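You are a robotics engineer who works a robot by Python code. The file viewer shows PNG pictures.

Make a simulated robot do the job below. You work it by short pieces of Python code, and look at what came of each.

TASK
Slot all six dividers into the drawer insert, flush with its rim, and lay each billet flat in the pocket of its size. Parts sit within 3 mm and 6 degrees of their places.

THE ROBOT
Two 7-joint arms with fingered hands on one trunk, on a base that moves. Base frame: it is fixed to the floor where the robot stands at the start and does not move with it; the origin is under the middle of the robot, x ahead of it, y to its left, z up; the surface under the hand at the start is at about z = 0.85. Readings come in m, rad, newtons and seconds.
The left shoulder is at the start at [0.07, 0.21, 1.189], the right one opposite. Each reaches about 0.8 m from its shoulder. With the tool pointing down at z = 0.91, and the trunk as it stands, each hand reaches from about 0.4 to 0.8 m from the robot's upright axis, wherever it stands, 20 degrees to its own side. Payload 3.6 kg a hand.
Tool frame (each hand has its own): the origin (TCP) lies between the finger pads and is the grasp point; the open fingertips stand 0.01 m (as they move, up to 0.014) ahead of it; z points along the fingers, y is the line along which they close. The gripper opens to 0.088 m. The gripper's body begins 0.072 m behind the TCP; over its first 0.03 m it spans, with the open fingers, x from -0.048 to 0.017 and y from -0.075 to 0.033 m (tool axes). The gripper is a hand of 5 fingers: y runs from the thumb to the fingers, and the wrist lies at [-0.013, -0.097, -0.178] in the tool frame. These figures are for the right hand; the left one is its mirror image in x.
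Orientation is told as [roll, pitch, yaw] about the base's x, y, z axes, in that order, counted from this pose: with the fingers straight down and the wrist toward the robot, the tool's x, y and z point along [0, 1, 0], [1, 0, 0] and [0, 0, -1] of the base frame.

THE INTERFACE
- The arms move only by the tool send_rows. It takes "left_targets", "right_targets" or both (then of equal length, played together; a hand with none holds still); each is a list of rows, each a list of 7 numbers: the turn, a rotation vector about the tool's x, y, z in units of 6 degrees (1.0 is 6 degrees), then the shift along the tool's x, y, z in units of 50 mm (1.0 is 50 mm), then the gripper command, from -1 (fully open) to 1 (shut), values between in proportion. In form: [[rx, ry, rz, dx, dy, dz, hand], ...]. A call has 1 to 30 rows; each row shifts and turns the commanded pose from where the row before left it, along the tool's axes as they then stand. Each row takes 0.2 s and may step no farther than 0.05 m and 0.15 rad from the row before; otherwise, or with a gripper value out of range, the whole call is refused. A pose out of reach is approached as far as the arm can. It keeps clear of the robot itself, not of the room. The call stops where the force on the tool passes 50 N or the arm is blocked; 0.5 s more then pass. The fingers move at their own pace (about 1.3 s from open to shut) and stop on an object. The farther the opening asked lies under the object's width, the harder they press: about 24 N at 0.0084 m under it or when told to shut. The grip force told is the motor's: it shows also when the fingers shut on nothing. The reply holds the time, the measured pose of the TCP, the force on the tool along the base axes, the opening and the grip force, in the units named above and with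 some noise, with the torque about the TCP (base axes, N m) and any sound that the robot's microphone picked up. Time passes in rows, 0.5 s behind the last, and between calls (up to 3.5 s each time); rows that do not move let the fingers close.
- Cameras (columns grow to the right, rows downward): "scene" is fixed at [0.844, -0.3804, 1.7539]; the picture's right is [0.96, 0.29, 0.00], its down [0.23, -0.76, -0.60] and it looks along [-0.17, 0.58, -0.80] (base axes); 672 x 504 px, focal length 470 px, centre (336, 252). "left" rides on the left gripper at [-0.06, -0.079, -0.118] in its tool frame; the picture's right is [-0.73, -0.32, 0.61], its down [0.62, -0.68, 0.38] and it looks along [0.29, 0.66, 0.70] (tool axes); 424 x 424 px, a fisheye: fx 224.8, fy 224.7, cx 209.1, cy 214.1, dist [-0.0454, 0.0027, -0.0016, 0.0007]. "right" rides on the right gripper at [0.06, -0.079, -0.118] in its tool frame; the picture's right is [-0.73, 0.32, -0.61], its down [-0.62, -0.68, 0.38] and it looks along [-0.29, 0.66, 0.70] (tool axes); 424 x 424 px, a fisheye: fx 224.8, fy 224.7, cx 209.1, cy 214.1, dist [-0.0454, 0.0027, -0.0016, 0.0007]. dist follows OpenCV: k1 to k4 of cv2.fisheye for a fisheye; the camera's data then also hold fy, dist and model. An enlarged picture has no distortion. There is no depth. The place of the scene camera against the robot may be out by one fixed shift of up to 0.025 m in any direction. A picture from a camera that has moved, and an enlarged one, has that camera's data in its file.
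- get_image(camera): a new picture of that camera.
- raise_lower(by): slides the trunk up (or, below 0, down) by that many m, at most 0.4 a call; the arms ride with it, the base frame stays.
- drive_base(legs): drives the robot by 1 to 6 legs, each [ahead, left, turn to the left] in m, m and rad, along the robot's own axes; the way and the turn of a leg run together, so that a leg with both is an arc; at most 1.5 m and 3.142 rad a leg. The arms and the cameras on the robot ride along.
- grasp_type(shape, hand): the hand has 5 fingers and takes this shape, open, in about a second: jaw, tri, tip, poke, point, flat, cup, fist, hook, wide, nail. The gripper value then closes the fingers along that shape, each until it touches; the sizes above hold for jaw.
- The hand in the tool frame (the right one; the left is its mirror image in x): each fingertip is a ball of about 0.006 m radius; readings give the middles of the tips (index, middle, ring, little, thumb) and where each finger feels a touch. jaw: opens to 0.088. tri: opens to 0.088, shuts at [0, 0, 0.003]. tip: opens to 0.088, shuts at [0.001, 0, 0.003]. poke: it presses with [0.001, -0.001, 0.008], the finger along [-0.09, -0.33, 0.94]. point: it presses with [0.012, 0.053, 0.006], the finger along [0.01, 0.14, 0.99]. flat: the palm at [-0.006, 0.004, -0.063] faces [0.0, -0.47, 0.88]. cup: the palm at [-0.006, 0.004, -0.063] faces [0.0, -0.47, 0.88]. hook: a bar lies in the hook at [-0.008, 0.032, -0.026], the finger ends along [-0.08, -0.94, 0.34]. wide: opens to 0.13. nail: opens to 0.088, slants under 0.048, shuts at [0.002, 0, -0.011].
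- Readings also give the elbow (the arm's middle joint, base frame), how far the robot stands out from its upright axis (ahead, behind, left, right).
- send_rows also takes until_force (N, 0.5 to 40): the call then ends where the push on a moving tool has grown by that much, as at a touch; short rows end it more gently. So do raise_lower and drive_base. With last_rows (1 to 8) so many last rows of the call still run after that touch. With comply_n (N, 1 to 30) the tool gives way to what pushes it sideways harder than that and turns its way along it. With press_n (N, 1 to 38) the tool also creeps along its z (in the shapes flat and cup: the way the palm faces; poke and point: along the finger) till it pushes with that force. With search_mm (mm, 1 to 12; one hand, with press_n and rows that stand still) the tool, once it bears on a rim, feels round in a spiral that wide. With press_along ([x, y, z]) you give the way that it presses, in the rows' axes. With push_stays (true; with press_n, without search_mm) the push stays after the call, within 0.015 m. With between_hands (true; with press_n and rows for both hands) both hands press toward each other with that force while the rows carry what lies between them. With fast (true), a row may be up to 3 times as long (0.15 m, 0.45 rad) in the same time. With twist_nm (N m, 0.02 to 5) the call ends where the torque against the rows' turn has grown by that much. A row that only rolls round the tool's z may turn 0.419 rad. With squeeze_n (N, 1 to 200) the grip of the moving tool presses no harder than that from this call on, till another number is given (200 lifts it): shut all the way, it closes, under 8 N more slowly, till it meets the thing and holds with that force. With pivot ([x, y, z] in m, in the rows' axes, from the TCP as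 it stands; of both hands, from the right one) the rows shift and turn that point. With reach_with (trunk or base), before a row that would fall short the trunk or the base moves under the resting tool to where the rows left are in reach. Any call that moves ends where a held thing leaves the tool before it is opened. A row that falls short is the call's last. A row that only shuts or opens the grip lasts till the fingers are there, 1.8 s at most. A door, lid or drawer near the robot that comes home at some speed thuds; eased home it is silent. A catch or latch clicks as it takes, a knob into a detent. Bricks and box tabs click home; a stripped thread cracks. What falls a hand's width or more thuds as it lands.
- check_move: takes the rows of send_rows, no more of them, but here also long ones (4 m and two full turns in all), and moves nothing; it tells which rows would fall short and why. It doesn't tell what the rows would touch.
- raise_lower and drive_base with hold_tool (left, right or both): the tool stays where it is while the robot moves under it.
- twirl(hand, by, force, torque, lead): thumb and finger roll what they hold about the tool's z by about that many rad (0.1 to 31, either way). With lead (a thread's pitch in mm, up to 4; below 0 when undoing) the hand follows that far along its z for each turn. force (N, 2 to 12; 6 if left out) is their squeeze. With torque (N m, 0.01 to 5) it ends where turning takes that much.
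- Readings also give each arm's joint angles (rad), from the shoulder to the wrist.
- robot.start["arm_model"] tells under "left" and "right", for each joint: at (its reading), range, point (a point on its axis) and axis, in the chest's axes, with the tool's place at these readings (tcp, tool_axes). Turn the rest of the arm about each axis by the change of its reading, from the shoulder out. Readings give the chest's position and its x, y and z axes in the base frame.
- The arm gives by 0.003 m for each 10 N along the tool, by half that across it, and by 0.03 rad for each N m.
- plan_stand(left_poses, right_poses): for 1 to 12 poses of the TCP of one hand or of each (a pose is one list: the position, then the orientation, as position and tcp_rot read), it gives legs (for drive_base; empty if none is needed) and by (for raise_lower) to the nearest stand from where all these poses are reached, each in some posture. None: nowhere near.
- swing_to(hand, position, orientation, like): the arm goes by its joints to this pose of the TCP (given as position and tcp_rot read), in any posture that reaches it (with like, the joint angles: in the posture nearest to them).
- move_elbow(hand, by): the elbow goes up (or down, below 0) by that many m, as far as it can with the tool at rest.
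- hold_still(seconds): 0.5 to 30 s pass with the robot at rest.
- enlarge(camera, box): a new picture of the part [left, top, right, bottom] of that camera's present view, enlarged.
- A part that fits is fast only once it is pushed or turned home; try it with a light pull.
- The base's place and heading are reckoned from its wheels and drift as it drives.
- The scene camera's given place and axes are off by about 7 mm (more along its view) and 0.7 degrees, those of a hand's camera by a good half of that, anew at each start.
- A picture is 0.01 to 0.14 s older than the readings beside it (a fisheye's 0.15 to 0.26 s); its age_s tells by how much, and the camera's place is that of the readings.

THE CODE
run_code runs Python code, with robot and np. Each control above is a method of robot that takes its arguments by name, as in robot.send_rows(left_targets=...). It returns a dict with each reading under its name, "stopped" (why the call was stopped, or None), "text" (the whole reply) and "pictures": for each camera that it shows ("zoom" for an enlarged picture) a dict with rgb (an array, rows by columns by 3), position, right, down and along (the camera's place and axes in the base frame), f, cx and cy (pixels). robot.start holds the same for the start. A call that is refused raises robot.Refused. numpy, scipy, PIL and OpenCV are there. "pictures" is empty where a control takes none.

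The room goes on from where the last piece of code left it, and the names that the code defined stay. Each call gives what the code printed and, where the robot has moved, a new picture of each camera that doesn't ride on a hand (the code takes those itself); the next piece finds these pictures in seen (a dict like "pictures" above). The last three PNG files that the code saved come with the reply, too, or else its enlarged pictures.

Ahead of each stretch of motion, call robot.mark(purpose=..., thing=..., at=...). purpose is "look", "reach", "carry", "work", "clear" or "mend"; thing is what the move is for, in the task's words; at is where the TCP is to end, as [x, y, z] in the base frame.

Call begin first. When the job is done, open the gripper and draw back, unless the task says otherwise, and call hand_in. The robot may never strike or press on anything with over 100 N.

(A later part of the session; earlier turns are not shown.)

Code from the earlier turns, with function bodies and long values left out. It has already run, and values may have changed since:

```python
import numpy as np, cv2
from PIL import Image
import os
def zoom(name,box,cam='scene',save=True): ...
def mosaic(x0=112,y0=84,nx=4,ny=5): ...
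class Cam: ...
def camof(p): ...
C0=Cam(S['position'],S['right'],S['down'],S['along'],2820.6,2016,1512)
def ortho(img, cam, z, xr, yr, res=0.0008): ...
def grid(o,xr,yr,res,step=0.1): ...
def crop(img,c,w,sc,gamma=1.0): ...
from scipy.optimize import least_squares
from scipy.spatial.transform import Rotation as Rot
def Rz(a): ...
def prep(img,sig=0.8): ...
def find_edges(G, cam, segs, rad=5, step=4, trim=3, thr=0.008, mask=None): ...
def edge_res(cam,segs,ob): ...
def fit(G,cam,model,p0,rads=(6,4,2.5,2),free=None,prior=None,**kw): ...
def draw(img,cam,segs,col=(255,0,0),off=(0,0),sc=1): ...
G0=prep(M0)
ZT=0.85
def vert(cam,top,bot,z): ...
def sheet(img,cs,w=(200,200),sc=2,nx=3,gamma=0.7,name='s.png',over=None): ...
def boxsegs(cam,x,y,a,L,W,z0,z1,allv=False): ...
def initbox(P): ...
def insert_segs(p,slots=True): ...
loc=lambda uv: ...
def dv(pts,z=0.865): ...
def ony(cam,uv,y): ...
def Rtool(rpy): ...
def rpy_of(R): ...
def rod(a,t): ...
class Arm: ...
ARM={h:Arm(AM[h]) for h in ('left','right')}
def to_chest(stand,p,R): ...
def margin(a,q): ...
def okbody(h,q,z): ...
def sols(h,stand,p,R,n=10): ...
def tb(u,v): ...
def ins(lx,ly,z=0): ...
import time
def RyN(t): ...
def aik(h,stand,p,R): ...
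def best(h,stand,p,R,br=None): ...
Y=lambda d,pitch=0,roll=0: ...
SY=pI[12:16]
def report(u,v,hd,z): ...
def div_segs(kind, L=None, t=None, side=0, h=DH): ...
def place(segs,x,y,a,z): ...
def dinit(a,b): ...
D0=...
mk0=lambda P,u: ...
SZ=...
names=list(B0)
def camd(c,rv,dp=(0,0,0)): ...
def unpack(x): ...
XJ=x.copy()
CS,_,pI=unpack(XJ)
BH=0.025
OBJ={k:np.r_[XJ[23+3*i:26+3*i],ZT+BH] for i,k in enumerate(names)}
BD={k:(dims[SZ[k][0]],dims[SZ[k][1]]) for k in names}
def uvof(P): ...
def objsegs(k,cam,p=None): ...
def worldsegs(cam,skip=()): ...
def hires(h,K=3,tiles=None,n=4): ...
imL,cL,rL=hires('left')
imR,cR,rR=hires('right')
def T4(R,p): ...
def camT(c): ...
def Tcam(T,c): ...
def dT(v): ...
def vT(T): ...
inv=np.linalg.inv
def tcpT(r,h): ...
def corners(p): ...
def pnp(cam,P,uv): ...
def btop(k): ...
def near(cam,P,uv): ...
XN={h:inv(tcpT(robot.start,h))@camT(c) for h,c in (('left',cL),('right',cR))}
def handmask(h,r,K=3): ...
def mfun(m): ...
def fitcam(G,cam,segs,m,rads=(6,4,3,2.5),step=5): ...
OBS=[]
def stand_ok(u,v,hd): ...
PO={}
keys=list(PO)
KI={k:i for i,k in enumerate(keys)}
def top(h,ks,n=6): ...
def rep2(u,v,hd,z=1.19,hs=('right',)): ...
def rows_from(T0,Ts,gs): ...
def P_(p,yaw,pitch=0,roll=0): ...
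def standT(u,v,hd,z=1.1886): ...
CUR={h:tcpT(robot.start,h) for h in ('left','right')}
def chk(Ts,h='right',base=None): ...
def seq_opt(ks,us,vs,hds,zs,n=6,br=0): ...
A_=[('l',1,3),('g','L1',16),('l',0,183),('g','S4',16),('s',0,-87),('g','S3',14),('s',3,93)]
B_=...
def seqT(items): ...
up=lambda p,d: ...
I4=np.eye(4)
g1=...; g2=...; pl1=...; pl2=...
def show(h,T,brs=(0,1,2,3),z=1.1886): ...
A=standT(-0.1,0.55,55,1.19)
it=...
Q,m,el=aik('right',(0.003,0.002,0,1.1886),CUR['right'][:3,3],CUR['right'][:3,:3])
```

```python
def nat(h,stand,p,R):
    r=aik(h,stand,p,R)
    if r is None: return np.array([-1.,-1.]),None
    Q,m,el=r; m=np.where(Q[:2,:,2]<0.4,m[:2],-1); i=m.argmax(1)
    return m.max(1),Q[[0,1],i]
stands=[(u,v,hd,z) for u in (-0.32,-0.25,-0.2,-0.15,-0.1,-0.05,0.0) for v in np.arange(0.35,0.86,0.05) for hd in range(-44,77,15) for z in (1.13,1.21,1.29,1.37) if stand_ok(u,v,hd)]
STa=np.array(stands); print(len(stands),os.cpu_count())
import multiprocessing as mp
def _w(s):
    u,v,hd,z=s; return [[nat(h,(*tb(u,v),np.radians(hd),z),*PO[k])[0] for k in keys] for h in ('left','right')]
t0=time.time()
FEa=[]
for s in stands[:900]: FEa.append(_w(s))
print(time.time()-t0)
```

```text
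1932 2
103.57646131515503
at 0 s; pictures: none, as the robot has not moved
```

```python
for s in stands[900:]: FEa.append(_w(s))
FEa=np.array(FEa); HI={'left':0,'right':1}
def mg(h,ks): return np.min([FEa[:,HI[h],KI[k]] for k in ks],0)
def top(h,ks,n=4):
    for b in (0,1):
        m=mg(h,ks)[:,b]; o=np.argsort(-m)[:n]
        if m[o[0]]>0.05: print(h,b,ks,' | '.join(f"{STa[i,0]:.2f},{STa[i,1]:.2f},{STa[i,2]:.0f},{STa[i,3]:.2f}:{m[i]:.2f}" for i in o))
for h in ('right','left'):
    for i in (0,1): top(h,[('g','L1',16),('l',i,183)]); top(h,[('g','L2',29),('l',i,3)])
    for j in (0,3): top(h,[('g','S4',16),('s',j,-87)])
    for k,y in (('S1',16),('S2',16),('S3',14)):
        for j in (1,3): top(h,[('g',k,y),('s',j,93)])
top('right',[('l',1,3),('g','L1',16),('l',0,183)])
top('right',[('l',1,3),('g','L1',16),('l',0,183),('g','S4',16),('s',0,-87)])
```

```text
right 0 [('g', 'L1', 16), ('l', 0, 183)] -0.10,0.40,61,1.37:0.49 | -0.10,0.40,46,1.37:0.41 | -0.10,0.45,61,1.37:0.40 | -0.10,0.45,46,1.37:0.39
right 1 [('g', 'L1', 16), ('l', 0, 183)] -0.10,0.50,61,1.37:0.50 | -0.10,0.45,61,1.37:0.48 | -0.15,0.40,76,1.37:0.42 | -0.10,0.40,46,1.37:0.41
right 0 [('g', 'L2', 29), ('l', 0, 3)] -0.10,0.80,16,1.37:0.56 | -0.05,0.80,16,1.37:0.55 | -0.15,0.60,-14,1.37:0.54 | -0.05,0.80,1,1.37:0.54
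right 1 [('g', 'L2', 29), ('l', 0, 3)] 0.00,0.80,16,1.37:0.57 | -0.10,0.80,16,1.37:0.54 | -0.05,0.80,1,1.37:0.54 | -0.20,0.75,31,1.37:0.54
right 0 [('g', 'L1', 16), ('l', 1, 183)] -0.10,0.40,61,1.37:0.29 | -0.10,0.40,46,1.37:0.24 | -0.05,0.40,31,1.37:0.24 | -0.05,0.45,31,1.37:0.23
right 1 [('g', 'L1', 16), ('l', 1, 183)] -0.10,0.40,61,1.37:0.33 | -0.10,0.45,61,1.37:0.30 | -0.10,0.50,61,1.37:0.27 | -0.15,0.40,76,1.37:0.25
right 0 [('g', 'L2', 29), ('l', 1, 3)] -0.05,0.80,16,1.37:0.54 | 0.00,0.80,16,1.37:0.53 | -0.10,0.45,1,1.37:0.51 | -0.15,0.50,1,1.37:0.51
right 1 [('g', 'L2', 29), ('l', 1, 3)] 0.00,0.80,16,1.37:0.57 | -0.05,0.80,16,1.37:0.54 | 0.00,0.75,16,1.37:0.47 | -0.10,0.75,31,1.37:0.46
right 0 [('g', 'S4', 16), ('s', 0, -87)] 0.00,0.55,16,1.29:0.06 | -0.05,0.55,31,1.29:0.05 | -0.10,0.50,46,1.29:0.05 | -0.05,0.50,31,1.29:0.02
right 1 [('g', 'S4', 16), ('s', 0, -87)] -0.10,0.40,61,1.37:0.12 | 0.00,0.40,16,1.29:0.06 | 0.00,0.55,16,1.29:0.06 | 0.00,0.45,16,1.29:0.05
right 1 [('g', 'S4', 16), ('s', 3, -87)] -0.10,0.40,61,1.37:0.12 | 0.00,0.40,16,1.13:0.09 | 0.00,0.40,16,1.29:0.08 | 0.00,0.45,16,1.13:0.08
right 0 [('g', 'S1', 16), ('s', 1, 93)] -0.05,0.45,16,1.37:0.46 | 0.00,0.45,16,1.37:0.44 | -0.05,0.50,16,1.37:0.44 | -0.10,0.45,31,1.37:0.44
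right 1 [('g', 'S1', 16), ('s', 1, 93)] -0.05,0.45,16,1.37:0.46 | 0.00,0.45,16,1.37:0.44 | -0.10,0.45,31,1.37:0.44 | 0.00,0.50,16,1.37:0.43
right 0 [('g', 'S1', 16), ('s', 3, 93)] -0.05,0.45,16,1.37:0.46 | 0.00,0.45,16,1.37:0.44 | -0.05,0.50,16,1.37:0.44 | -0.10,0.45,31,1.37:0.44
right 1 [('g', 'S1', 16), ('s', 3, 93)] -0.05,0.45,16,1.37:0.46 | 0.00,0.45,16,1.37:0.44 | -0.10,0.45,31,1.37:0.44 | 0.00,0.50,16,1.37:0.43
right 0 [('g', 'S2', 16), ('s', 1, 93)] -0.20,0.35,61,1.37:0.39 | -0.25,0.35,61,1.29:0.35 | -0.25,0.40,46,1.29:0.34 | -0.20,0.40,61,1.37:0.32
right 1 [('g', 'S2', 16), ('s', 1, 93)] -0.20,0.35,61,1.37:0.39 | -0.25,0.35,61,1.29:0.35 | -0.25,0.40,46,1.29:0.34 | -0.20,0.40,61,1.37:0.32
right 0 [('g', 'S2', 16), ('s', 3, 93)] -0.20,0.35,61,1.37:0.39 | 0.00,0.70,16,1.37:0.39 | -0.05,0.70,31,1.37:0.36 | -0.25,0.35,61,1.29:0.35
right 1 [('g', 'S2', 16), ('s', 3, 93)] -0.20,0.35,61,1.37:0.39 | 0.00,0.70,16,1.37:0.37 | -0.25,0.35,61,1.29:0.35 | 0.00,0.65,16,1.37:0.33
right 0 [('g', 'S3', 14), ('s', 1, 93)] -0.05,0.65,31,1.29:0.29 | -0.05,0.65,31,1.21:0.28 | -0.10,0.60,46,1.29:0.26 | 0.00,0.70,16,1.21:0.20
right 1 [('g', 'S3', 14), ('s', 1, 93)] -0.05,0.65,31,1.29:0.28 | -0.05,0.65,31,1.21:0.28 | -0.10,0.60,46,1.29:0.26 | -0.10,0.65,31,1.21:0.21
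right 0 [('g', 'S3', 14), ('s', 3, 93)] -0.10,0.65,46,1.29:0.45 | -0.10,0.60,61,1.37:0.39 | -0.05,0.70,31,1.29:0.39 | -0.05,0.70,31,1.21:0.35
right 1 [('g', 'S3', 14), ('s', 3, 93)] -0.10,0.65,46,1.29:0.45 | -0.10,0.70,46,1.29:0.40 | -0.10,0.60,61,1.37:0.39 | -0.05,0.70,31,1.29:0.39
left 0 [('g', 'L1', 16), ('l', 0, 183)] -0.15,0.40,-44,1.29:0.25 | -0.15,0.45,-44,1.29:0.25 | -0.15,0.45,-44,1.21:0.17 | -0.15,0.40,-44,1.21:0.15
left 1 [('g', 'L1', 16), ('l', 0, 183)] -0.15,0.40,-44,1.29:0.25 | -0.15,0.45,-44,1.29:0.25 | -0.15,0.45,-44,1.21:0.17 | -0.15,0.40,-44,1.21:0.15
left 0 [('g', 'L2', 29), ('l', 0, 3)] -0.32,0.35,-29,1.37:0.37 | -0.25,0.35,-14,1.37:0.36 | -0.32,0.35,-14,1.37:0.34 | -0.32,0.40,-44,1.37:0.33
left 1 [('g', 'L2', 29), ('l', 0, 3)] -0.25,0.40,1,1.37:0.30 | -0.25,0.40,-14,1.37:0.29 | -0.32,0.40,-14,1.37:0.28 | -0.15,0.45,1,1.37:0.26
left 0 [('g', 'L1', 16), ('l', 1, 183)] -0.15,0.40,-44,1.29:0.08 | -0.15,0.40,-44,1.21:0.04 | -0.15,0.45,-44,1.21:-0.01 | -0.15,0.45,-44,1.29:-0.02
left 1 [('g', 'L1', 16), ('l', 1, 183)] -0.15,0.40,-44,1.29:0.08 | -0.15,0.40,-44,1.21:0.04 | -0.15,0.45,-44,1.21:-0.01 | -0.15,0.45,-44,1.29:-0.02
left 0 [('g', 'L2', 29), ('l', 1, 3)] -0.25,0.35,-14,1.37:0.36 | -0.32,0.35,-29,1.37:0.34 | -0.32,0.40,-44,1.37:0.33 | -0.25,0.35,-29,1.37:0.30
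left 1 [('g', 'L2', 29), ('l', 1, 3)] -0.25,0.35,-14,1.37:0.32 | -0.20,0.40,-14,1.37:0.30 | -0.25,0.35,-29,1.37:0.27 | -0.25,0.40,-29,1.37:0.26
left 0 [('g', 'S4', 16), ('s', 0, -87)] -0.15,0.40,-44,1.13:0.49 | -0.15,0.40,-44,1.21:0.27 | -0.15,0.45,-44,1.13:0.20 | 0.00,0.65,16,1.13:-1.00
left 1 [('g', 'S4', 16), ('s', 0, -87)] -0.15,0.40,-44,1.13:0.29 | -0.15,0.40,-44,1.21:0.27 | -0.15,0.45,-44,1.13:0.20 | 0.00,0.65,16,1.13:-1.00
left 0 [('g', 'S1', 16), ('s', 1, 93)] -0.15,0.40,-44,1.37:0.14 | -0.20,0.40,-44,1.29:0.05 | -0.25,0.35,-44,1.29:0.05 | -0.15,0.40,-44,1.29:0.03
left 1 [('g', 'S1', 16), ('s', 1, 93)] -0.15,0.40,-44,1.37:0.14 | -0.20,0.40,-44,1.29:0.05 | -0.15,0.40,-44,1.29:0.03 | -0.15,0.45,-44,1.29:0.01
left 0 [('g', 'S1', 16), ('s', 3, 93)] -0.20,0.40,-44,1.37:0.23 | -0.25,0.35,-44,1.37:0.22 | -0.20,0.45,-44,1.37:0.19 | -0.15,0.45,-44,1.37:0.19
left 1 [('g', 'S1', 16), ('s', 3, 93)] -0.20,0.40,-44,1.37:0.23 | -0.20,0.45,-44,1.37:0.19 | -0.15,0.45,-44,1.37:0.19 | -0.15,0.40,-44,1.37:0.18
left 0 [('g', 'S2', 16), ('s', 1, 93)] -0.15,0.40,-44,1.37:0.14 | -0.15,0.40,-44,1.29:-0.76 | 0.00,0.65,16,1.13:-1.00 | 0.00,0.65,16,1.21:-1.00
left 1 [('g', 'S2', 16), ('s', 1, 93)] -0.15,0.40,-44,1.37:0.14 | -0.15,0.40,-44,1.29:-0.76 | 0.00,0.65,16,1.13:-1.00 | 0.00,0.65,16,1.21:-1.00
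left 0 [('g', 'S2', 16), ('s', 3, 93)] -0.25,0.35,-44,1.37:0.29 | -0.20,0.40,-44,1.37:0.20 | -0.15,0.40,-44,1.37:0.14 | -0.15,0.45,-29,1.37:0.12
left 1 [('g', 'S2', 16), ('s', 3, 93)] -0.25,0.35,-44,1.37:0.29 | -0.20,0.40,-44,1.37:0.24 | -0.15,0.40,-44,1.37:0.20 | -0.20,0.45,-44,1.37:0.19
left 0 [('g', 'S3', 14), ('s', 3, 93)] -0.15,0.50,-44,1.37:0.15 | -0.15,0.45,-29,1.37:0.12 | -0.15,0.45,-44,1.29:0.10 | -0.10,0.50,-29,1.37:0.07
left 1 [('g', 'S3', 14), ('s', 3, 93)] -0.15,0.50,-44,1.37:0.15 | -0.15,0.45,-29,1.37:0.12 | -0.15,0.45,-44,1.29:0.10 | -0.10,0.50,-29,1.37:0.07
right 0 [('l', 1, 3), ('g', 'L1', 16), ('l', 0, 183)] -0.10,0.40,61,1.37:0.47 | -0.10,0.40,46,1.37:0.41 | -0.10,0.45,61,1.37:0.40 | -0.10,0.45,46,1.37:0.39
right 1 [('l', 1, 3), ('g', 'L1', 16), ('l', 0, 183)] -0.05,0.40,16,1.21:0.22 | -0.05,0.45,16,1.21:0.18 | -0.10,0.40,31,1.21:0.16 | -0.15,0.35,46,1.21:0.16
right 0 [('l', 1, 3), ('g', 'L1', 16), ('l', 0, 183), ('g', 'S4', 16), ('s', 0, -87)] 0.00,0.55,16,1.29:0.06 | -0.05,0.55,31,1.29:0.05 | -0.10,0.50,46,1.29:0.05 | -0.05,0.50,31,1.29:0.02
right 1 [('l', 1, 3), ('g', 'L1', 16), ('l', 0, 183), ('g', 'S4', 16), ('s', 0, -87)] 0.00,0.40,16,1.29:0.05 | -0.05,0.40,16,1.21:0.02 | -0.05,0.55,31,1.29:0.02 | 0.00,0.40,16,1.21:0.01
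at 0 s; pictures: none, as the robot has not moved
```

```python
ZS=(1.15,1.22,1.29,1.36)
def rep3(u,v,hd,h='right',b=1):
    print('STAND',u,v,hd,h,b,np.round(tb(u,v),3),stand_ok(u,v,hd),ZS)
    m={k:np.array([nat(h,(*tb(u,v),np.radians(hd),z),*PO[k])[0][b] for z in ZS]) for k in keys}
    f=lambda a:''.join(str(int(min(9,x*10))) if x>0.02 else '-' for x in a)
    print('  g:',' '.join(f"{k[1]}@{k[2]}[{f(m[k])}]" for k in keys if k[0]=='g' and m[k].max()>0.15))
    print('  miss:',[n for n in OBJ if max(m[k].max() for k in keys if k[:2]==('g',n))<=0.15])
    for y in (3,93,-87): print('    place',y,' | '.join(' '.join(f(m[('p',i,j,y)]) for j in range(5)) for i in range(3)))
    print('   ',' '.join(f'{k}{f(m[k])}' for k in keys if k[0] in 'sl'))
for a in [(-0.04,0.42,20),(-0.06,0.42,30),(-0.02,0.6,16),(-0.02,0.68,16),(-0.06,0.66,30)]:
    rep3(*a); rep3(*a,b=0)
```

```text
--01 ('s', 1, -87)-001 ('s', 2, -87)0001 ('s', 3, -87)0000 ('l', 0, 3)-0-0 ('l', 1, 3)110- ('l', 0, 183)1223 ('l', 1, 183)0111
STAND -0.04 0.42 20 right 0 [0.264 0.103] True (1.15, 1.22, 1.29, 1.36)
  g: st2@54[2210] st5@100[--14] al4@9[1111] al4@99[6776] al5@10[2222] al5@100[7765] br2@3[---1] br2@93[1347] br4@-3[---4] br5@15[53--] L1@16[5673] S4@16[640-] S1@16[--14] L2@29[---4]
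  miss: ['st1', 'st3', 'st4', 'al1', 'al2', 'al3', 'br1', 'br3', 'S2', 'S3']
    place 3 --14 --14 ---3 -013 1012 | 0135 -123 0113 1113 1112 | 3456 3445 2334 2234 2333
    place 93 -357 2347 1346 2347 2357 | 4677 4568 4568 4569 5679 | 4555 5666 5777 6777 6777
    place -87 ---0 -000 0001 0100 -000 | ---- ---- ---- ---- ---- | --01 -001 -001 --00 ----
    ('s', 0, 93)5667 ('s', 1, 93)5777 ('s', 2, 93)6788 ('s', 3, 93)7788 ('s', 0, -87)---- ('s', 1, -87)---- ('s', 2, -87)---- ('s', 3, -87)---- ('l', 0, 3)-023 ('l', 1, 3)1223 ('l', 0, 183)1223 ('l', 1, 183)0111
STAND -0.06 0.42 30 right 1 [0.245 0.098] True (1.15, 1.22, 1.29, 1.36)
  g: st2@54[3332] st4@44[41--] st5@100[---4] al3@82[11--] al4@9[2111] al4@99[3344] al5@10[2222] al5@100[1245] br2@3[---1] br2@93[1222] br3@-5[31--] br4@-3[---2] br5@15[11--] L1@16[5655] S4@16[663-] S1@16[--13] L2@29[---3]
  miss: ['st1', 'st3', 'al1', 'al2', 'br1', 'S2', 'S3']
    place 3 ---- ---- ---0 ---2 0012 | -0-- ---- -1-- 0011 1112 | 121- 220- 221- 2221 2232
    place 93 --37 --46 1246 1245 1234 | --59 -568 3468 2356 1245 | 3566 4677 5788 6788 5678
    place -87 ---0 ---0 -001 0001 0000 | ---1 --01 --01 -001 -000 | --01 --01 -001 --01 --00
    ('s', 0, 93)4678 ('s', 1, 93)5789 ('s', 2, 93)5689 ('s', 3, 93)4568 ('s', 0, -87)--01 ('s', 1, -87)--01 ('s', 2, -87)-001 ('s', 3, -87)0001 ('l', 0, 3)---- ('l', 1, 3)11-- ('l', 0, 183)1223 ('l', 1, 183)-112
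STAND -0.06 0.42 30 right 0 [0.245 0.098] True (1.15, 1.22, 1.29, 1.36)
  g: st2@54[3332] st4@44[41--] st5@100[---4] al3@82[32--] al4@9[2111] al4@99[5678] al5@10[2222] al5@100[7787] br2@3[---1] br2@93[1246] br3@-5[31--] br4@-3[---2] br5@15[53--] L1@16[5675] S4@16[663-] S1@16[--13] L2@29[---3]
  miss: ['st1', 'st3', 'al1', 'al2', 'br1', 'S2', 'S3']
    place 3 --14 --13 --13 ---3 0012 | -135 -124 -113 0013 1112 | 1467 2355 2344 2234 2234
    place 93 --36 --46 1246 1246 2357 | --57 -568 3468 3468 4569 | 3555 4666 5777 6788 6788
    place -87 ---0 ---0 -001 0001 0000 | ---- ---- ---- ---- ---- | --01 --01 -001 --01 --00
    ('s', 0, 93)4666 ('s', 1, 93)5777 ('s', 2, 93)6788 ('s', 3, 93)6789 ('s', 0, -87)---- ('s', 1, -87)---- ('s', 2, -87)---- ('s', 3, -87)---- ('l', 0, 3)--24 ('l', 1, 3)1123 ('l', 0, 183)1223 ('l', 1, 183)-112
STAND -0.02 0.6 16 right 1 [0.233 0.282] True (1.15, 1.22, 1.29, 1.36)
  g: st1@-2[---1] st2@54[421-] st4@44[443-] st5@100[---8] al3@-8[1111] al3@82[1233] al4@9[1012] al4@99[1346] al5@10[2221] al5@100[4568] br1@21[1111] br1@111[4432] br2@-87[1110] br2@3[---3] br2@93[-135] br3@-5[452-] br4@87[---4] br4@-93[---2] L1@16[4441] S1@16[--03] S2@16[--12] L2@29[--02]
  miss: ['st3', 'al1', 'al2', 'br5', 'S4', 'S3']
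    place 3 ---2 --21 -1-- ---- ---- | --43 -321 110- 11-- 11-- | 4655 6533 4321 4310 3310
    place 93 --45 -267 0578 3468 3458 | 0344 2455 3567 5677 5688 | 11-- 233- 3443 4555 5565
    place -87 --01 ---1 ---1 --00 0000 | --02 --01 --01 --01 -001 | -023 -012 -011 -001 -001
    ('s', 0, 93)2331 ('s', 1, 93)3444 ('s', 2, 93)4566 ('s', 3, 93)5677 ('s', 0, -87)--02 ('s', 1, -87)--01 ('s', 2, -87)-001 ('s', 3, -87)-001 ('l', 0, 3)010- ('l', 1, 3)321- ('l', 0, 183)-012 ('l', 1, 183)--00
STAND -0.02 0.6 16 right 0 [0.233 0.282] True (1.15, 1.22, 1.29, 1.36)
  g: st1@-2[---1] st2@54[4455] st4@44[664-] st5@100[---2] al3@-8[1111] al3@82[6653] al4@9[1013] al4@99[3468] al5@10[2223] al5@100[6788] br1@21[1111] br1@111[4432] br2@-87[1110] br2@3[---4] br2@93[-135] br3@-5[452-] br4@87[---3] br4@-93[---2] L1@16[6751] S4@16[30--] S1@16[--03] S2@16[--12] L2@29[--02]
  miss: ['st3', 'al1', 'al2', 'br5', 'S3']
    place 3 ---7 --36 -125 -024 -013 | --58 -357 1246 1245 1233 | 6899 6789 4678 4466 3455
    place 93 --44 -255 0577 3468 3458 | 0333 2454 3566 5677 5688 | 11-- 222- 3443 4555 5565
    place -87 --01 ---0 ---- ---- -000 | --02 --01 ---0 ---- ---- | -023 -012 -011 -001 -001
    ('s', 0, 93)2331 ('s', 1, 93)3444 ('s', 2, 93)4555 ('s', 3, 93)5666 ('s', 0, -87)--02 ('s', 1, -87)--01 ('s', 2, -87)-000 ('s', 3, -87)---0 ('l', 0, 3)0136 ('l', 1, 3)3467 ('l', 0, 183)-012 ('l', 1, 183)--0-
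STAND -0.02 0.68 16 right 1 [0.211 0.358] True (1.15, 1.22, 1.29, 1.36)
  g: st1@-2[---2] st2@54[320-] st4@44[2211] st5@100[---5] al1@38[3322] al1@128[331-] al3@-8[2223] al3@82[2245] al4@99[3468] al5@10[220-] al5@100[6778] br1@21[3232] br1@111[4565] br2@93[0135] br3@-5[552-] br4@-3[---8] br4@-93[---3] L1@16[012-] S1@16[--03] S2@16[--23] S3@14[110-] L2@29[--03]
  miss: ['st3', 'al2', 'br5', 'S4']
    place 3 ---6 ---3 --21 -10- -0-- | --25 --44 -422 2210 21-- | 0015 3466 6543 5421 4320
    place 93 -122 -144 -356 1567 4578 | -11- 1232 2445 3566 4567 | ---- ---- 122- 334- 3453
    place -87 --13 --01 ---1 ---1 --00 | -023 --12 --01 --01 --01 | 0133 0123 -012 -012 -011
    ('s', 0, 93)00-- ('s', 1, 93)122- ('s', 2, 93)3443 ('s', 3, 93)4555 ('s', 0, -87)-013 ('s', 1, -87)-012 ('s', 2, -87)--11 ('s', 3, -87)-001 ('l', 0, 3)--21 ('l', 1, 3)4432 ('l', 0, 183)--01 ('l', 1, 183)----
STAND -0.02 0.68 16 right 0 [0.211 0.358] True (1.15, 1.22, 1.29, 1.36)
  g: st1@-2[---2] st2@54[3456] st4@44[7751] st5@-80[---2] st5@100[---3] al1@38[3332] al1@128[331-] al3@-8[2223] al3@82[7776] al4@9[-124] al4@99[3468] al5@10[2234] al5@100[6778] br1@21[3233] br1@111[6665] br2@3[---3] br2@93[0135] br3@-5[552-] br4@-3[---3] br4@-93[---3] L1@16[752-] S1@16[--03] S2@16[--23] S3@14[110-] L2@29[--03]
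  miss: ['st3', 'al2', 'br5', 'S4']
    place 3 ---5 ---8 --46 -135 -134 | --69 --69 -468 2357 2345 | 7985 7897 6799 5678 4567
    place 93 -121 -133 -355 1566 4577 | -10- 1222 2444 3555 4566 | ---- ---- 121- 333- 3443
    place -87 --13 --01 ---0 ---- ---- | -023 --12 --01 --01 ---0 | 0133 0123 -012 -012 -011
    ('s', 0, 93)0--- ('s', 1, 93)122- ('s', 2, 93)3333 ('s', 3, 93)4454 ('s', 0, -87)-013 ('s', 1, -87)-012 ('s', 2, -87)--11 ('s', 3, -87)-001 ('l', 0, 3)--57 ('l', 1, 3)4679 ('l', 0, 183)--00 ('l', 1, 183)----
STAND -0.06 0.66 30 right 1 [0.178 0.328] True (1.15, 1.22, 1.29, 1.36)
  g: st1@-2[---2] st2@54[320-] st4@44[3322] st5@100[---5] al1@38[4443] al1@128[553-] al3@-8[2223] al3@82[1235] al4@99[3458] al5@10[220-] al5@100[6788] br1@21[2222] br1@111[4567] br2@93[-135] br3@-5[563-] br4@-3[---5] L1@16[013-] S1@16[--03] S2@16[--13] S3@14[332-] L2@29[--03]
  miss: ['st3', 'al2', 'br5', 'S4']
    place 3 ---0 ---1 ---1 --0- -0-- | ---8 ---3 ---2 --10 01-- | --05 --66 -543 3421 4320
    place 93 --12 ---4 ---7 --48 --79 | -01- --33 --55 -367 1678 | ---- ---- 122- 2441 3453
    place -87 ---3 --02 ---1 ---1 ---1 | --24 --13 --02 --01 --01 | -134 -023 -013 -012 --12
    ('s', 0, 93)-0-- ('s', 1, 93)122- ('s', 2, 93)2443 ('s', 3, 93)3565 ('s', 0, -87)--23 ('s', 1, -87)--12 ('s', 2, -87)--12 ('s', 3, -87)--01 ('l', 0, 3)---1 ('l', 1, 3)--32 ('l', 0, 183)--12 ('l', 1, 183)----
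STAND -0.06 0.66 30 right 0 [0.178 0.328] True (1.15, 1.22, 1.29, 1.36)
  g: st1@-2[---2] st2@54[3456] st4@44[7862] al1@38[4444] al1@128[553-] al3@-8[2223] al3@82[7886] al4@9[-013] al4@99[3458] al5@10[2234] al5@100[6788] br1@21[2223] br1@111[7777] br2@3[--13] br2@93[-135] br3@-5[563-] br4@-3[---3] L1@16[763-] S1@16[--03] S2@16[--13] S3@14[332-] L2@29[--03]
  miss: ['st3', 'st5', 'al2', 'br5', 'S4']
    place 3 ---0 ---1 ---6 --35 -125 | ---3 ---5 ---8 --57 0245 | --85 --98 -599 3689 4567
    place 93 --11 ---3 ---5 --46 --68 | -00- --22 --44 -355 1666 | ---- ---- 122- 2331 3443
    place -87 ---3 --01 ---0 ---- ---- | --24 --13 --01 --01 ---0 | -134 -023 -013 -012 --12
    ('s', 0, 93)-0-- ('s', 1, 93)122- ('s', 2, 93)2433 ('s', 3, 93)3454 ('s', 0, -87)--23 ('s', 1, -87)--12 ('s', 2, -87)--11 ('s', 3, -87)--01 ('l', 0, 3)---7 ('l', 1, 3)--59 ('l', 0, 183)--10 ('l', 1, 183)----
at 0 s; pictures: none, as the robot has not moved
```

```python
def chk2(Ts,h='right'):
    t=chk(Ts,h); return t.replace('right hand would fall short','SHORT').replace('; with reach_with the robot looks for a place from which the rows are in reach','').replace('(1 is at the shoulder)','')
gS4=np.r_[OBJ['S4'][:2]-0.022*np.array([np.cos(OBJ['S4'][2]),np.sin(OBJ['S4'][2])]),0.862]
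for (u,v,hd) in [(-0.04,0.42,20),(-0.03,0.45,16),(-0.06,0.42,30),(-0.08,0.42,40)]:
  for z in (1.19,1.25,1.31,1.36):
    A=standT(u,v,hd,z); Z0=T4(np.eye(3),[0,0,0])
    it=[(Z0,up(g2,.06),29),(Z0,g2,29),(Z0,up(g2,.08),29),(A,up(pl2,.05),3),(A,pl2,3),(A,up(pl2,.05),3),(A,up(g1,.05),16),(A,g1,16),(A,up(g1,.06),16),
        (A,up((g1+pl1)/2,.06),100),(A,up(pl1,.05),183),(A,pl1,183)]
    print(u,v,hd,z,chk2(seqT(it)))
```

```text
-0.04 0.42 20 1.19 SHORT: row 10, 11, 12 (row 10: joint 7 at its end ; short by 0.075 m and 0.768 rad; another posture of the arm reaches the last pose)
-0.04 0.42 20 1.25 SHORT: row 10, 11, 12 (row 10: joint 7 at its end ; short by 0.07 m and 0.75 rad; another posture of the arm reaches the last pose)
-0.04 0.42 20 1.31 SHORT: row 10, 11, 12 (row 10: joint 7 at its end ; short by 0.07 m and 0.75 rad; another posture of the arm reaches the last pose)
-0.04 0.42 20 1.36 SHORT: row 5, 10, 11, 12 (row 5: joint 3, 5 at its end ; short by 0.025 m and 0.017 rad; another posture of the arm reaches the last pose)
-0.03 0.45 16 1.19 SHORT: row 10, 11, 12 (row 10: joint 7 at its end ; short by 0.081 m and 0.838 rad; another posture of the arm reaches the last pose)
-0.03 0.45 16 1.25 SHORT: row 10, 11, 12 (row 10: joint 7 at its end ; short by 0.081 m and 0.838 rad; another posture of the arm reaches the last pose)
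-0.03 0.45 16 1.31 SHORT: row 10, 11, 12 (row 10: joint 7 at its end ; short by 0.082 m and 0.838 rad; another posture of the arm reaches the last pose)
-0.03 0.45 16 1.36 SHORT: row 5, 10, 11, 12 (row 5: joint 3, 5 at its end ; short by 0.05 m and 0.017 rad; another posture of the arm reaches the last pose)
-0.06 0.42 30 1.19 SHORT: row 10, 11, 12 (row 10: joint 7 at its end ; short by 0.075 m and 0.768 rad; another posture of the arm reaches the last pose)
-0.06 0.42 30 1.25 SHORT: row 10, 11, 12 (row 10: joint 7 at its end ; short by 0.07 m and 0.75 rad; another posture of the arm reaches the last pose)
-0.06 0.42 30 1.31 SHORT: row 5, 10, 11, 12 (row 5: joint 3, 5 at its end ; short by 0.032 m and 0.0 rad; another posture of the arm reaches the last pose)
-0.06 0.42 30 1.36 SHORT: row 4, 5, 6, 10, 11, 12 (row 4: joint 3, 5 at its end ; short by 0.047 m and 0.087 rad; another posture of the arm reaches the last pose)
-0.08 0.42 40 1.19 SHORT: row 4, 10, 11, 12 (row 4: joint 4 at its end ; short by 0.25 m and 0.576 rad; another posture of the arm reaches the last pose)
-0.08 0.42 40 1.25 SHORT: row 10, 11, 12 (row 10: joint 3, 7 at its end ; short by 0.075 m and 0.785 rad; another posture of the arm reaches the last pose)
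-0.08 0.42 40 1.31 SHORT: row 4, 5, 10, 11, 12 (row 4: joint 3, 5 at its end ; short by 0.037 m and 0.07 rad; another posture of the arm reaches the last pose)
-0.08 0.42 40 1.36 SHORT: row 4, 5, 6, 7, 10, 11, 12 (row 4: joint 3, 5 at its end ; short by 0.162 m and 0.332 rad; another posture of the arm reaches the last pose)
at 0 s; pictures: scene
```

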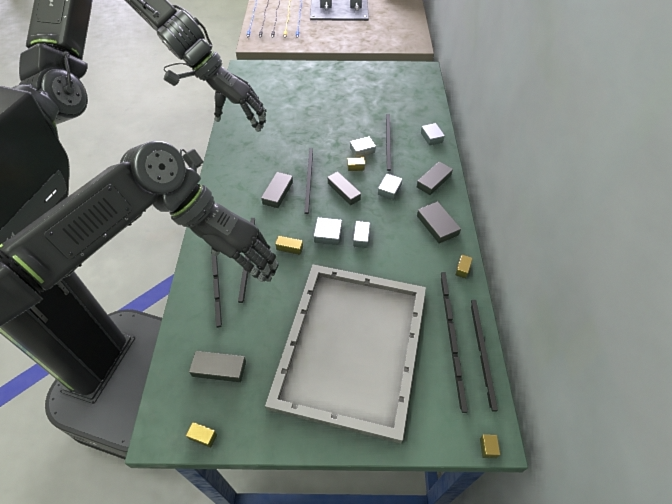

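```python
TS={0:T4(Rz(np.radians(-0.8)),[0,0,0])}
TS[0][:3,3]=np.array([0.4897,0.0557,1.2542])+[0.0058,0.0114,0.004]-TS[0][:3,:3]@[0.4897,0.0557,1.2542]
STAND=0
def W2B(T): return inv(TS[STAND])@T
def B2W(T): return TS[STAND]@T
yL2=np.degrees(OBJ['L2'][2])-90
gL2=np.r_[OBJ['L2'][:2]+0.003*np.array([np.cos(OBJ['L2'][2]),np.sin(OBJ['L2'][2])]),0.8625]
T=W2B(P_(up(gL2,0.085),yL2)); print(T[:3,3],rpy_of(T[:3,:3]))
m,q=nat('right',(0.003,0.002,0,1.1886),T[:3,3],T[:3,:3]); print(m,q)
robot.mark(purpose='reach',thing='near long divider',at=W2B(P_(gL2,yL2))[:3,3].tolist())
r=robot.swing_to(hand='right',position=T[:3,3].tolist(),orientation=rpy_of(T[:3,:3]).tolist(),like=q[0].tolist())
print(r['text']); LAST=r; CUR['right']=T
```

```text
[0.3871 0.1325 0.9435] [0.    0.    0.513]
[0.3642 0.3642] [[ 1.876  -0.0282 -2.0282  1.99    0.9369 -1.0495  1.7948]
 [ 1.876  -0.0282 -2.0282  1.99   -2.2046  1.0495 -1.3468]]
clock: 4.4
left_position: [0.3792, 0.3669, 1.0845]
left_tcp_rot: [-0.004, 0.003, 0.001]
left_force: [0.1, -0.3, 0.1]
left_wrist_torque: [-0.02, 0.0, 0.0]
left_opening: 0.088
left_finger_force: 0.0
left_shape: jaw
left_fingertips: [[-0.0051, 0.0489, 0.002], [0.0088, 0.0496, 0.0032], [0.0223, 0.0505, 0.0], [0.0363, 0.0476, -0.0161], [0.0003, -0.0501, 0.0007]]
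left_joint angles: [0.471, 2.203, -0.503, 2.367, 1.611, -0.66, 0.663]
left_elbow: [0.018, 0.4676, 1.3506]
right_position: [0.3858, 0.1323, 0.9429]
right_tcp_rot: [-0.002, -0.001, 0.513]
right_force: [0.1, 0.3, -0.3]
right_wrist_torque: [0.03, 0.02, 0.03]
right_opening: 0.0878
right_finger_force: 0.1
right_shape: jaw
right_fingertips: [[0.0049, 0.0494, 0.0022], [-0.0098, 0.0501, 0.0033], [-0.0234, 0.0494, 0.0], [-0.0355, 0.0478, -0.0165], [0.0, -0.0505, 0.001]]
right_joint angles: [1.82, -0.005, -1.979, 1.991, 0.918, -1.108, 1.751]
right_elbow: [0.3698, -0.1822, 1.252]
trunk travel left (down, up): [-0.725, 0.215]
robot x, y, heading: [0.0012, -0.0009, -0.001]
stands out: [0.455, 0.267, 0.544, 0.271]
chest position: [0.0019, 0.0021, 1.1868]
chest axes: [[1.0, 0.0, -0.0019], [0.0, 1.0, -0.0017], [0.0019, 0.0017, 1.0]]
at 4 s; pictures: scene
```

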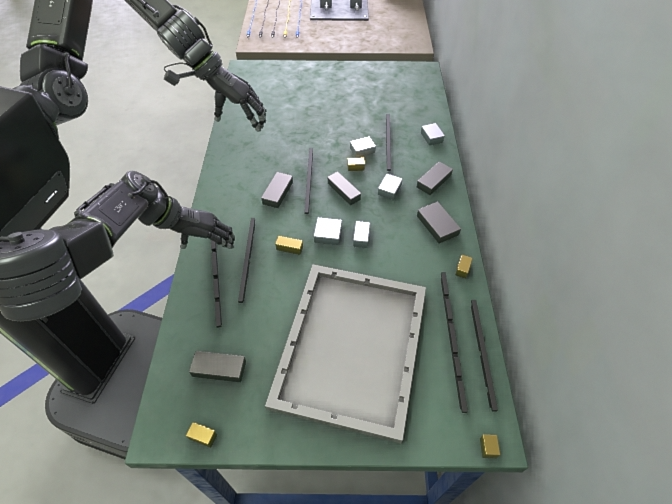

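```python
XH={h:np.eye(4) for h in ('left','right')}   # correction of the reported camera pose
SKIP=set()
TILES={'right':[(i,j) for i in range(4) for j in range(4) if (i<3 and not (i==2 and j==3)) or (i,j)==(3,0) or (i,j)==(3,1)]}
TILES['left']=[(3-i,j) for i,j in TILES['right']]
def snap(h):
    im,c,_=hires(h,tiles=TILES[h]); return dict(h=h,im=im,G=prep(im),rep=c,m=handmask(h,LAST),tcp=tcpT(LAST,h),stand=STAND)
def locate(s,rads=(12,8,5,3,2.5),skip=(),keep=True,init=None):
    h=s['h']; c0=init or Tcam(TS[STAND]@camT(s['rep'])@XH[h],s['rep'])
    segs=worldsegs(c0,set(skip)|SKIP); c,ob,e,n=fitcam(s['G'],c0,segs,s['m'],rads)
    s['cam']=c; D=camT(c)@inv(camT(c0))
    print('locate',h,'err',round(e,2),'n',n,'dpos mm',np.round((c.p-c0.p)*1000,1),'drot deg',np.round(np.degrees(vT(D)[:3]),2))
    if keep: OBS.append(dict(h=h,cam=c,rep=camT(s['rep']),tcp=s['tcp'],segs=segs,ob=ob,stand=STAND))
    s['segs']=segs; return c
def view(s,extra=None,name='h.png',box=None,sc=1):
    o_=s['im'].copy(); off=(0,0)
    if box: o_=cv2.resize(o_[box[1]:box[3],box[0]:box[2]],None,fx=sc,fy=sc,interpolation=cv2.INTER_CUBIC); off=box[:2]
    draw(o_,s['cam'],s['segs'],off=off,sc=sc)
    if extra is not None: draw(o_,s['cam'],extra,(0,255,255),off=off,sc=sc)
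    Image.fromarray(o_).save(name)
s=snap('right'); print(inv(s['tcp'])@camT(s['rep'])); locate(s); view(s)
for (u,v,hd) in [(-0.04,0.42,20),(-0.06,0.42,30),(-0.08,0.42,40)]:
  for z in (1.22,1.28,1.33):
    A=standT(u,v,hd,z)
    it=[(Z0,g2,29),(Z0,up(g2,.08),29),(A,up(pl2,.05),3),(A,pl2,3),(A,up(pl2,.05),3),(A,up(g1,.05),16),(A,g1,16),(A,up(g1,.06),16),
        (A,up((g1+pl1)/2,.06),100),(A,up(pl1,.05),183),(A,pl1,183)]
    print(u,v,hd,z,chk2(seqT(it)))
```

```text
[[-0.7256 -0.6243 -0.2895  0.0595]
 [ 0.3231 -0.6805  0.6576 -0.078 ]
 [-0.6075  0.3836  0.6955 -0.1173]
 [ 0.      0.      0.      1.    ]]
locate right err 0.48 n 1503 dpos mm [-0.9  3.5 -2.5] drot deg [-0.21  0.15  0.11]
-0.04 0.42 20 1.22 every row is in reach
-0.04 0.42 20 1.28 every row is in reach
-0.04 0.42 20 1.33 every row is in reach
-0.06 0.42 30 1.22 every row is in reach
-0.06 0.42 30 1.28 every row is in reach
-0.06 0.42 30 1.33 every row is in reach
-0.08 0.42 40 1.22 every row is in reach
-0.08 0.42 40 1.28 every row is in reach
-0.08 0.42 40 1.33 every row is in reach
at 4 s; pictures: scene, h.png
```

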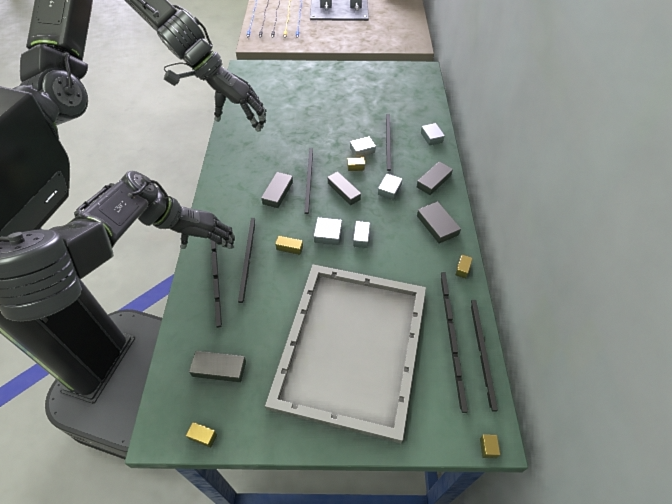

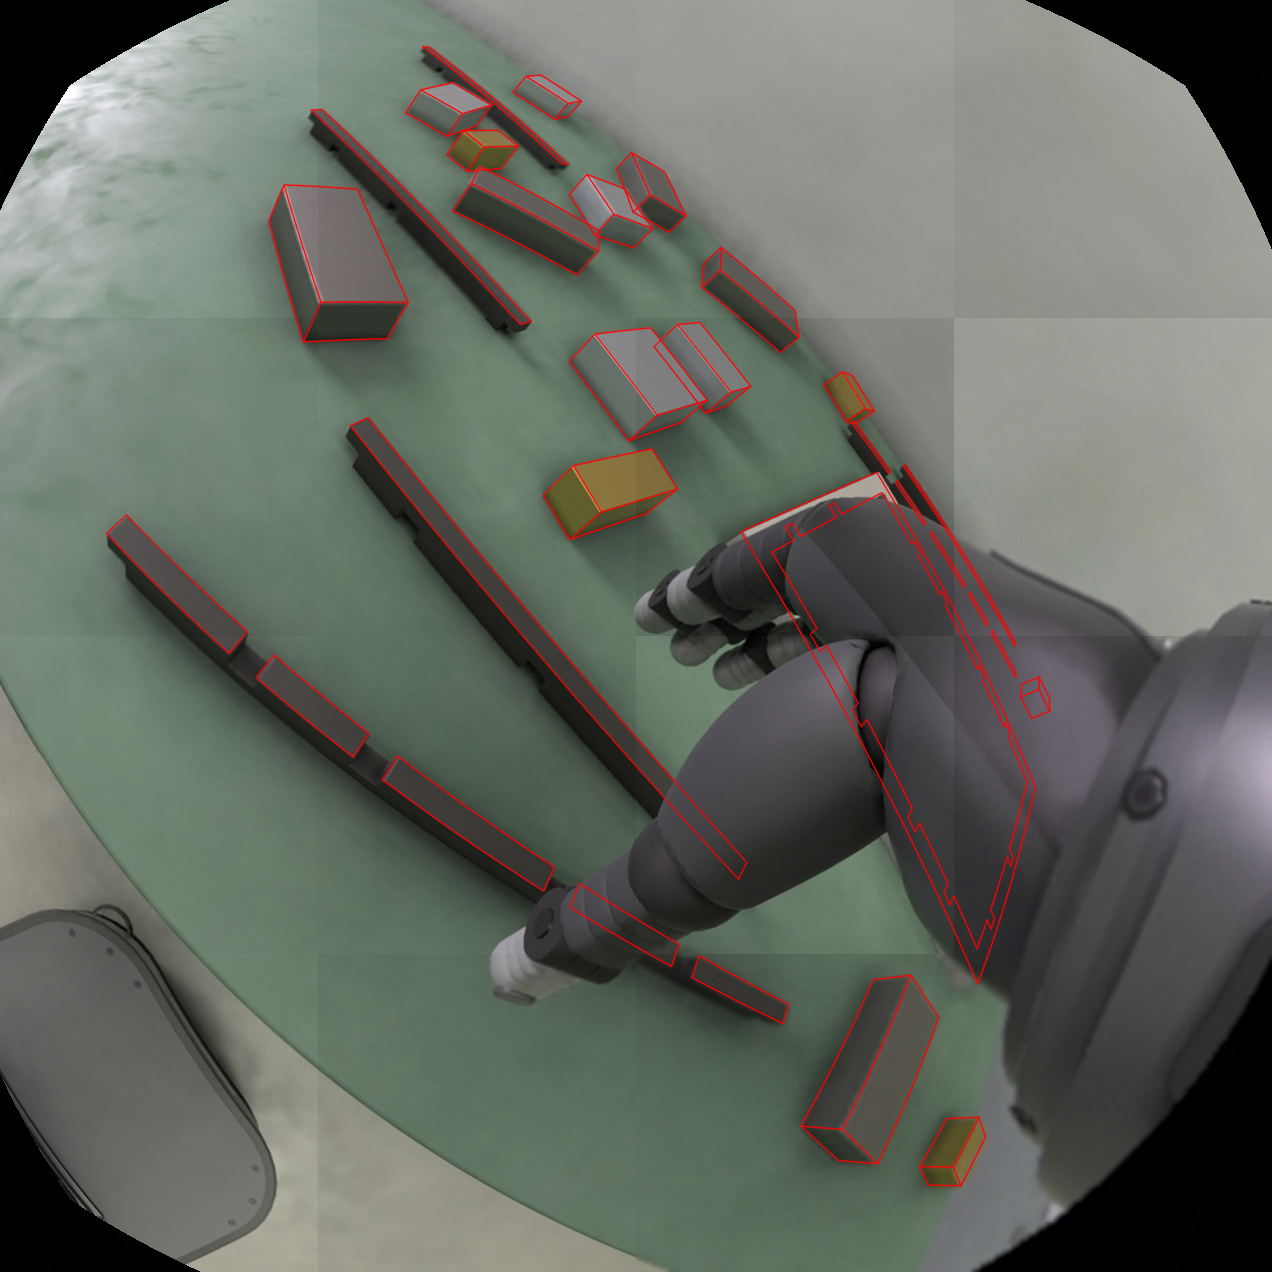

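```python
views=[dict(G=prep(imL),cam=OBS[0]['cam'],m=handmask('left',robot.start)),dict(G=prep(imR),cam=OBS[1]['cam'],m=handmask('right',robot.start)),dict(G=s['G'],cam=s['cam'],m=s['m'])]
def model(x,cam,side=False):
    dims=x[2:7]; h=x[7]; q=np.r_[x[8:11],x[89],x[11:23]]; j=68
    segs=[insert_segs(q)]+[boxsegs(cam,*x[23+3*i:26+3*i],dims[SZ[k][0]],dims[SZ[k][1]],ZT,ZT+h,cam.vis[k])[0] for i,k in enumerate(names)]
    segs+=[place(div_segs(k[0],x[j+18+(k[0]=='S')],x[j+20],cam.sd[k],x[90]-ZT),*x[j+3*i:j+3*i+3],x[90]) for i,k in enumerate(D0)]
    return np.concatenate(segs)
def tag(c,ref):
    c.vis={k:boxsegs(ref,*OBJ[k][:3],*BD[k],ZT,ZT+BH)[1] for k in names}; c.sd={}
    for k in D0:
        v=ref.p-[*OBJ[k][:2],0.86]; d=v@[-np.sin(OBJ[k][2]),np.cos(OBJ[k][2]),0]/np.linalg.norm(v); c.sd[k]=int(np.sign(d)) if abs(d)>0.25 else 0
    return c
base=[tag(Tcam(camT(CS),CS),CS)]+[tag(Tcam(camT(v['cam']),v['cam']),v['cam']) for v in views]
def cams(x):
    cs=[camd(C0,[x[0],x[1],0])]+[Tcam(camT(v['cam'])@dT(x[91+6*i:97+6*i]),v['cam']) for i,v in enumerate(views)]
    for c,b in zip(cs,base): c.vis=b.vis; c.sd=b.sd
    return cs
x=np.r_[XJ,0.869,0.865,np.zeros(18)]
for it in range(2):
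    cs=cams(x); obs=[find_edges(G0,cs[0],model(x,cs[0]),2.5,step=5,mask=mk0)]+[find_edges(v['G'],c,model(x,c),3,step=4,mask=mfun(v['m'])) for v,c in zip(views,cs[1:])]
    r=least_squares(lambda x:np.concatenate([edge_res(c,model(x,c),o_) for c,o_ in zip(cams(x),obs)]),x,loss='cauchy',f_scale=0.5,x_scale=1e-3,max_nfev=10); x=r.x
    print(np.degrees(x[:2]),x[2:8],x[8:23],x[86:91],[np.median(np.abs(edge_res(c,model(x,c),o_))).round(2) for c,o_ in zip(cams(x),obs)],x[91:].reshape(3,6))
XB=x.copy()
XNOM={'right':T4(np.linalg.svd(XN['right'][:3,:3])[0]@np.linalg.svd(XN['right'][:3,:3])[2],[0.06,-0.079,-0.118])}
c=Tcam(XNOM['right'],s['rep']); o_=cv2.resize(s['im'][540:1040,450:850],None,fx=2.5,fy=2.5,interpolation=cv2.INTER_CUBIC)
for t in np.array(LAST['right_fingertips']):
    u=(c.proj(t)-[450,540])*2.5; rad=0.006/np.linalg.norm(t-c.p)*674*2.5; cv2.circle(o_,tuple(int(v) for v in u),int(rad),(255,0,0),1,cv2.LINE_AA)
Image.fromarray(o_).save('h.png')
```

```text
[-0.1864 -0.235 ] [0.0249 0.045  0.0603 0.1004 0.0339 0.0246] [ 0.7534  0.0448  0.0529  0.2614  0.3379  0.2252  0.3018  0.0114  0.0097 -0.0762  0.0005 -0.0944 -0.0328  0.0439  0.0943] [0.3194 0.2426 0.0098 0.8705 0.8654] [np.float64(0.18), np.float64(0.22), np.float64(0.21), np.float64(0.36)] [[ 0.      0.0031 -0.0025 -0.0008 -0.0005  0.0001]
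 [-0.0015  0.0003 -0.0016  0.0013 -0.0009  0.0004]
 [ 0.0002 -0.0014  0.      0.0013  0.0007  0.0004]]
[-0.1839 -0.2369] [0.0249 0.045  0.0603 0.1004 0.0339 0.0246] [ 0.7535  0.0448  0.053   0.2613  0.3379  0.2252  0.3018  0.0114  0.0097 -0.0762  0.0005 -0.0944 -0.0328  0.0439  0.0943] [0.3194 0.2426 0.0098 0.8706 0.8655] [np.float64(0.18), np.float64(0.23), np.float64(0.21), np.float64(0.34)] [[-0.0001  0.0036 -0.0026 -0.0011 -0.0006  0.0001]
 [-0.0018  0.0004 -0.0018  0.0013 -0.0011  0.0004]
 [ 0.0002 -0.0015 -0.      0.0013  0.0007  0.0004]]
at 4 s; pictures: h.png
```

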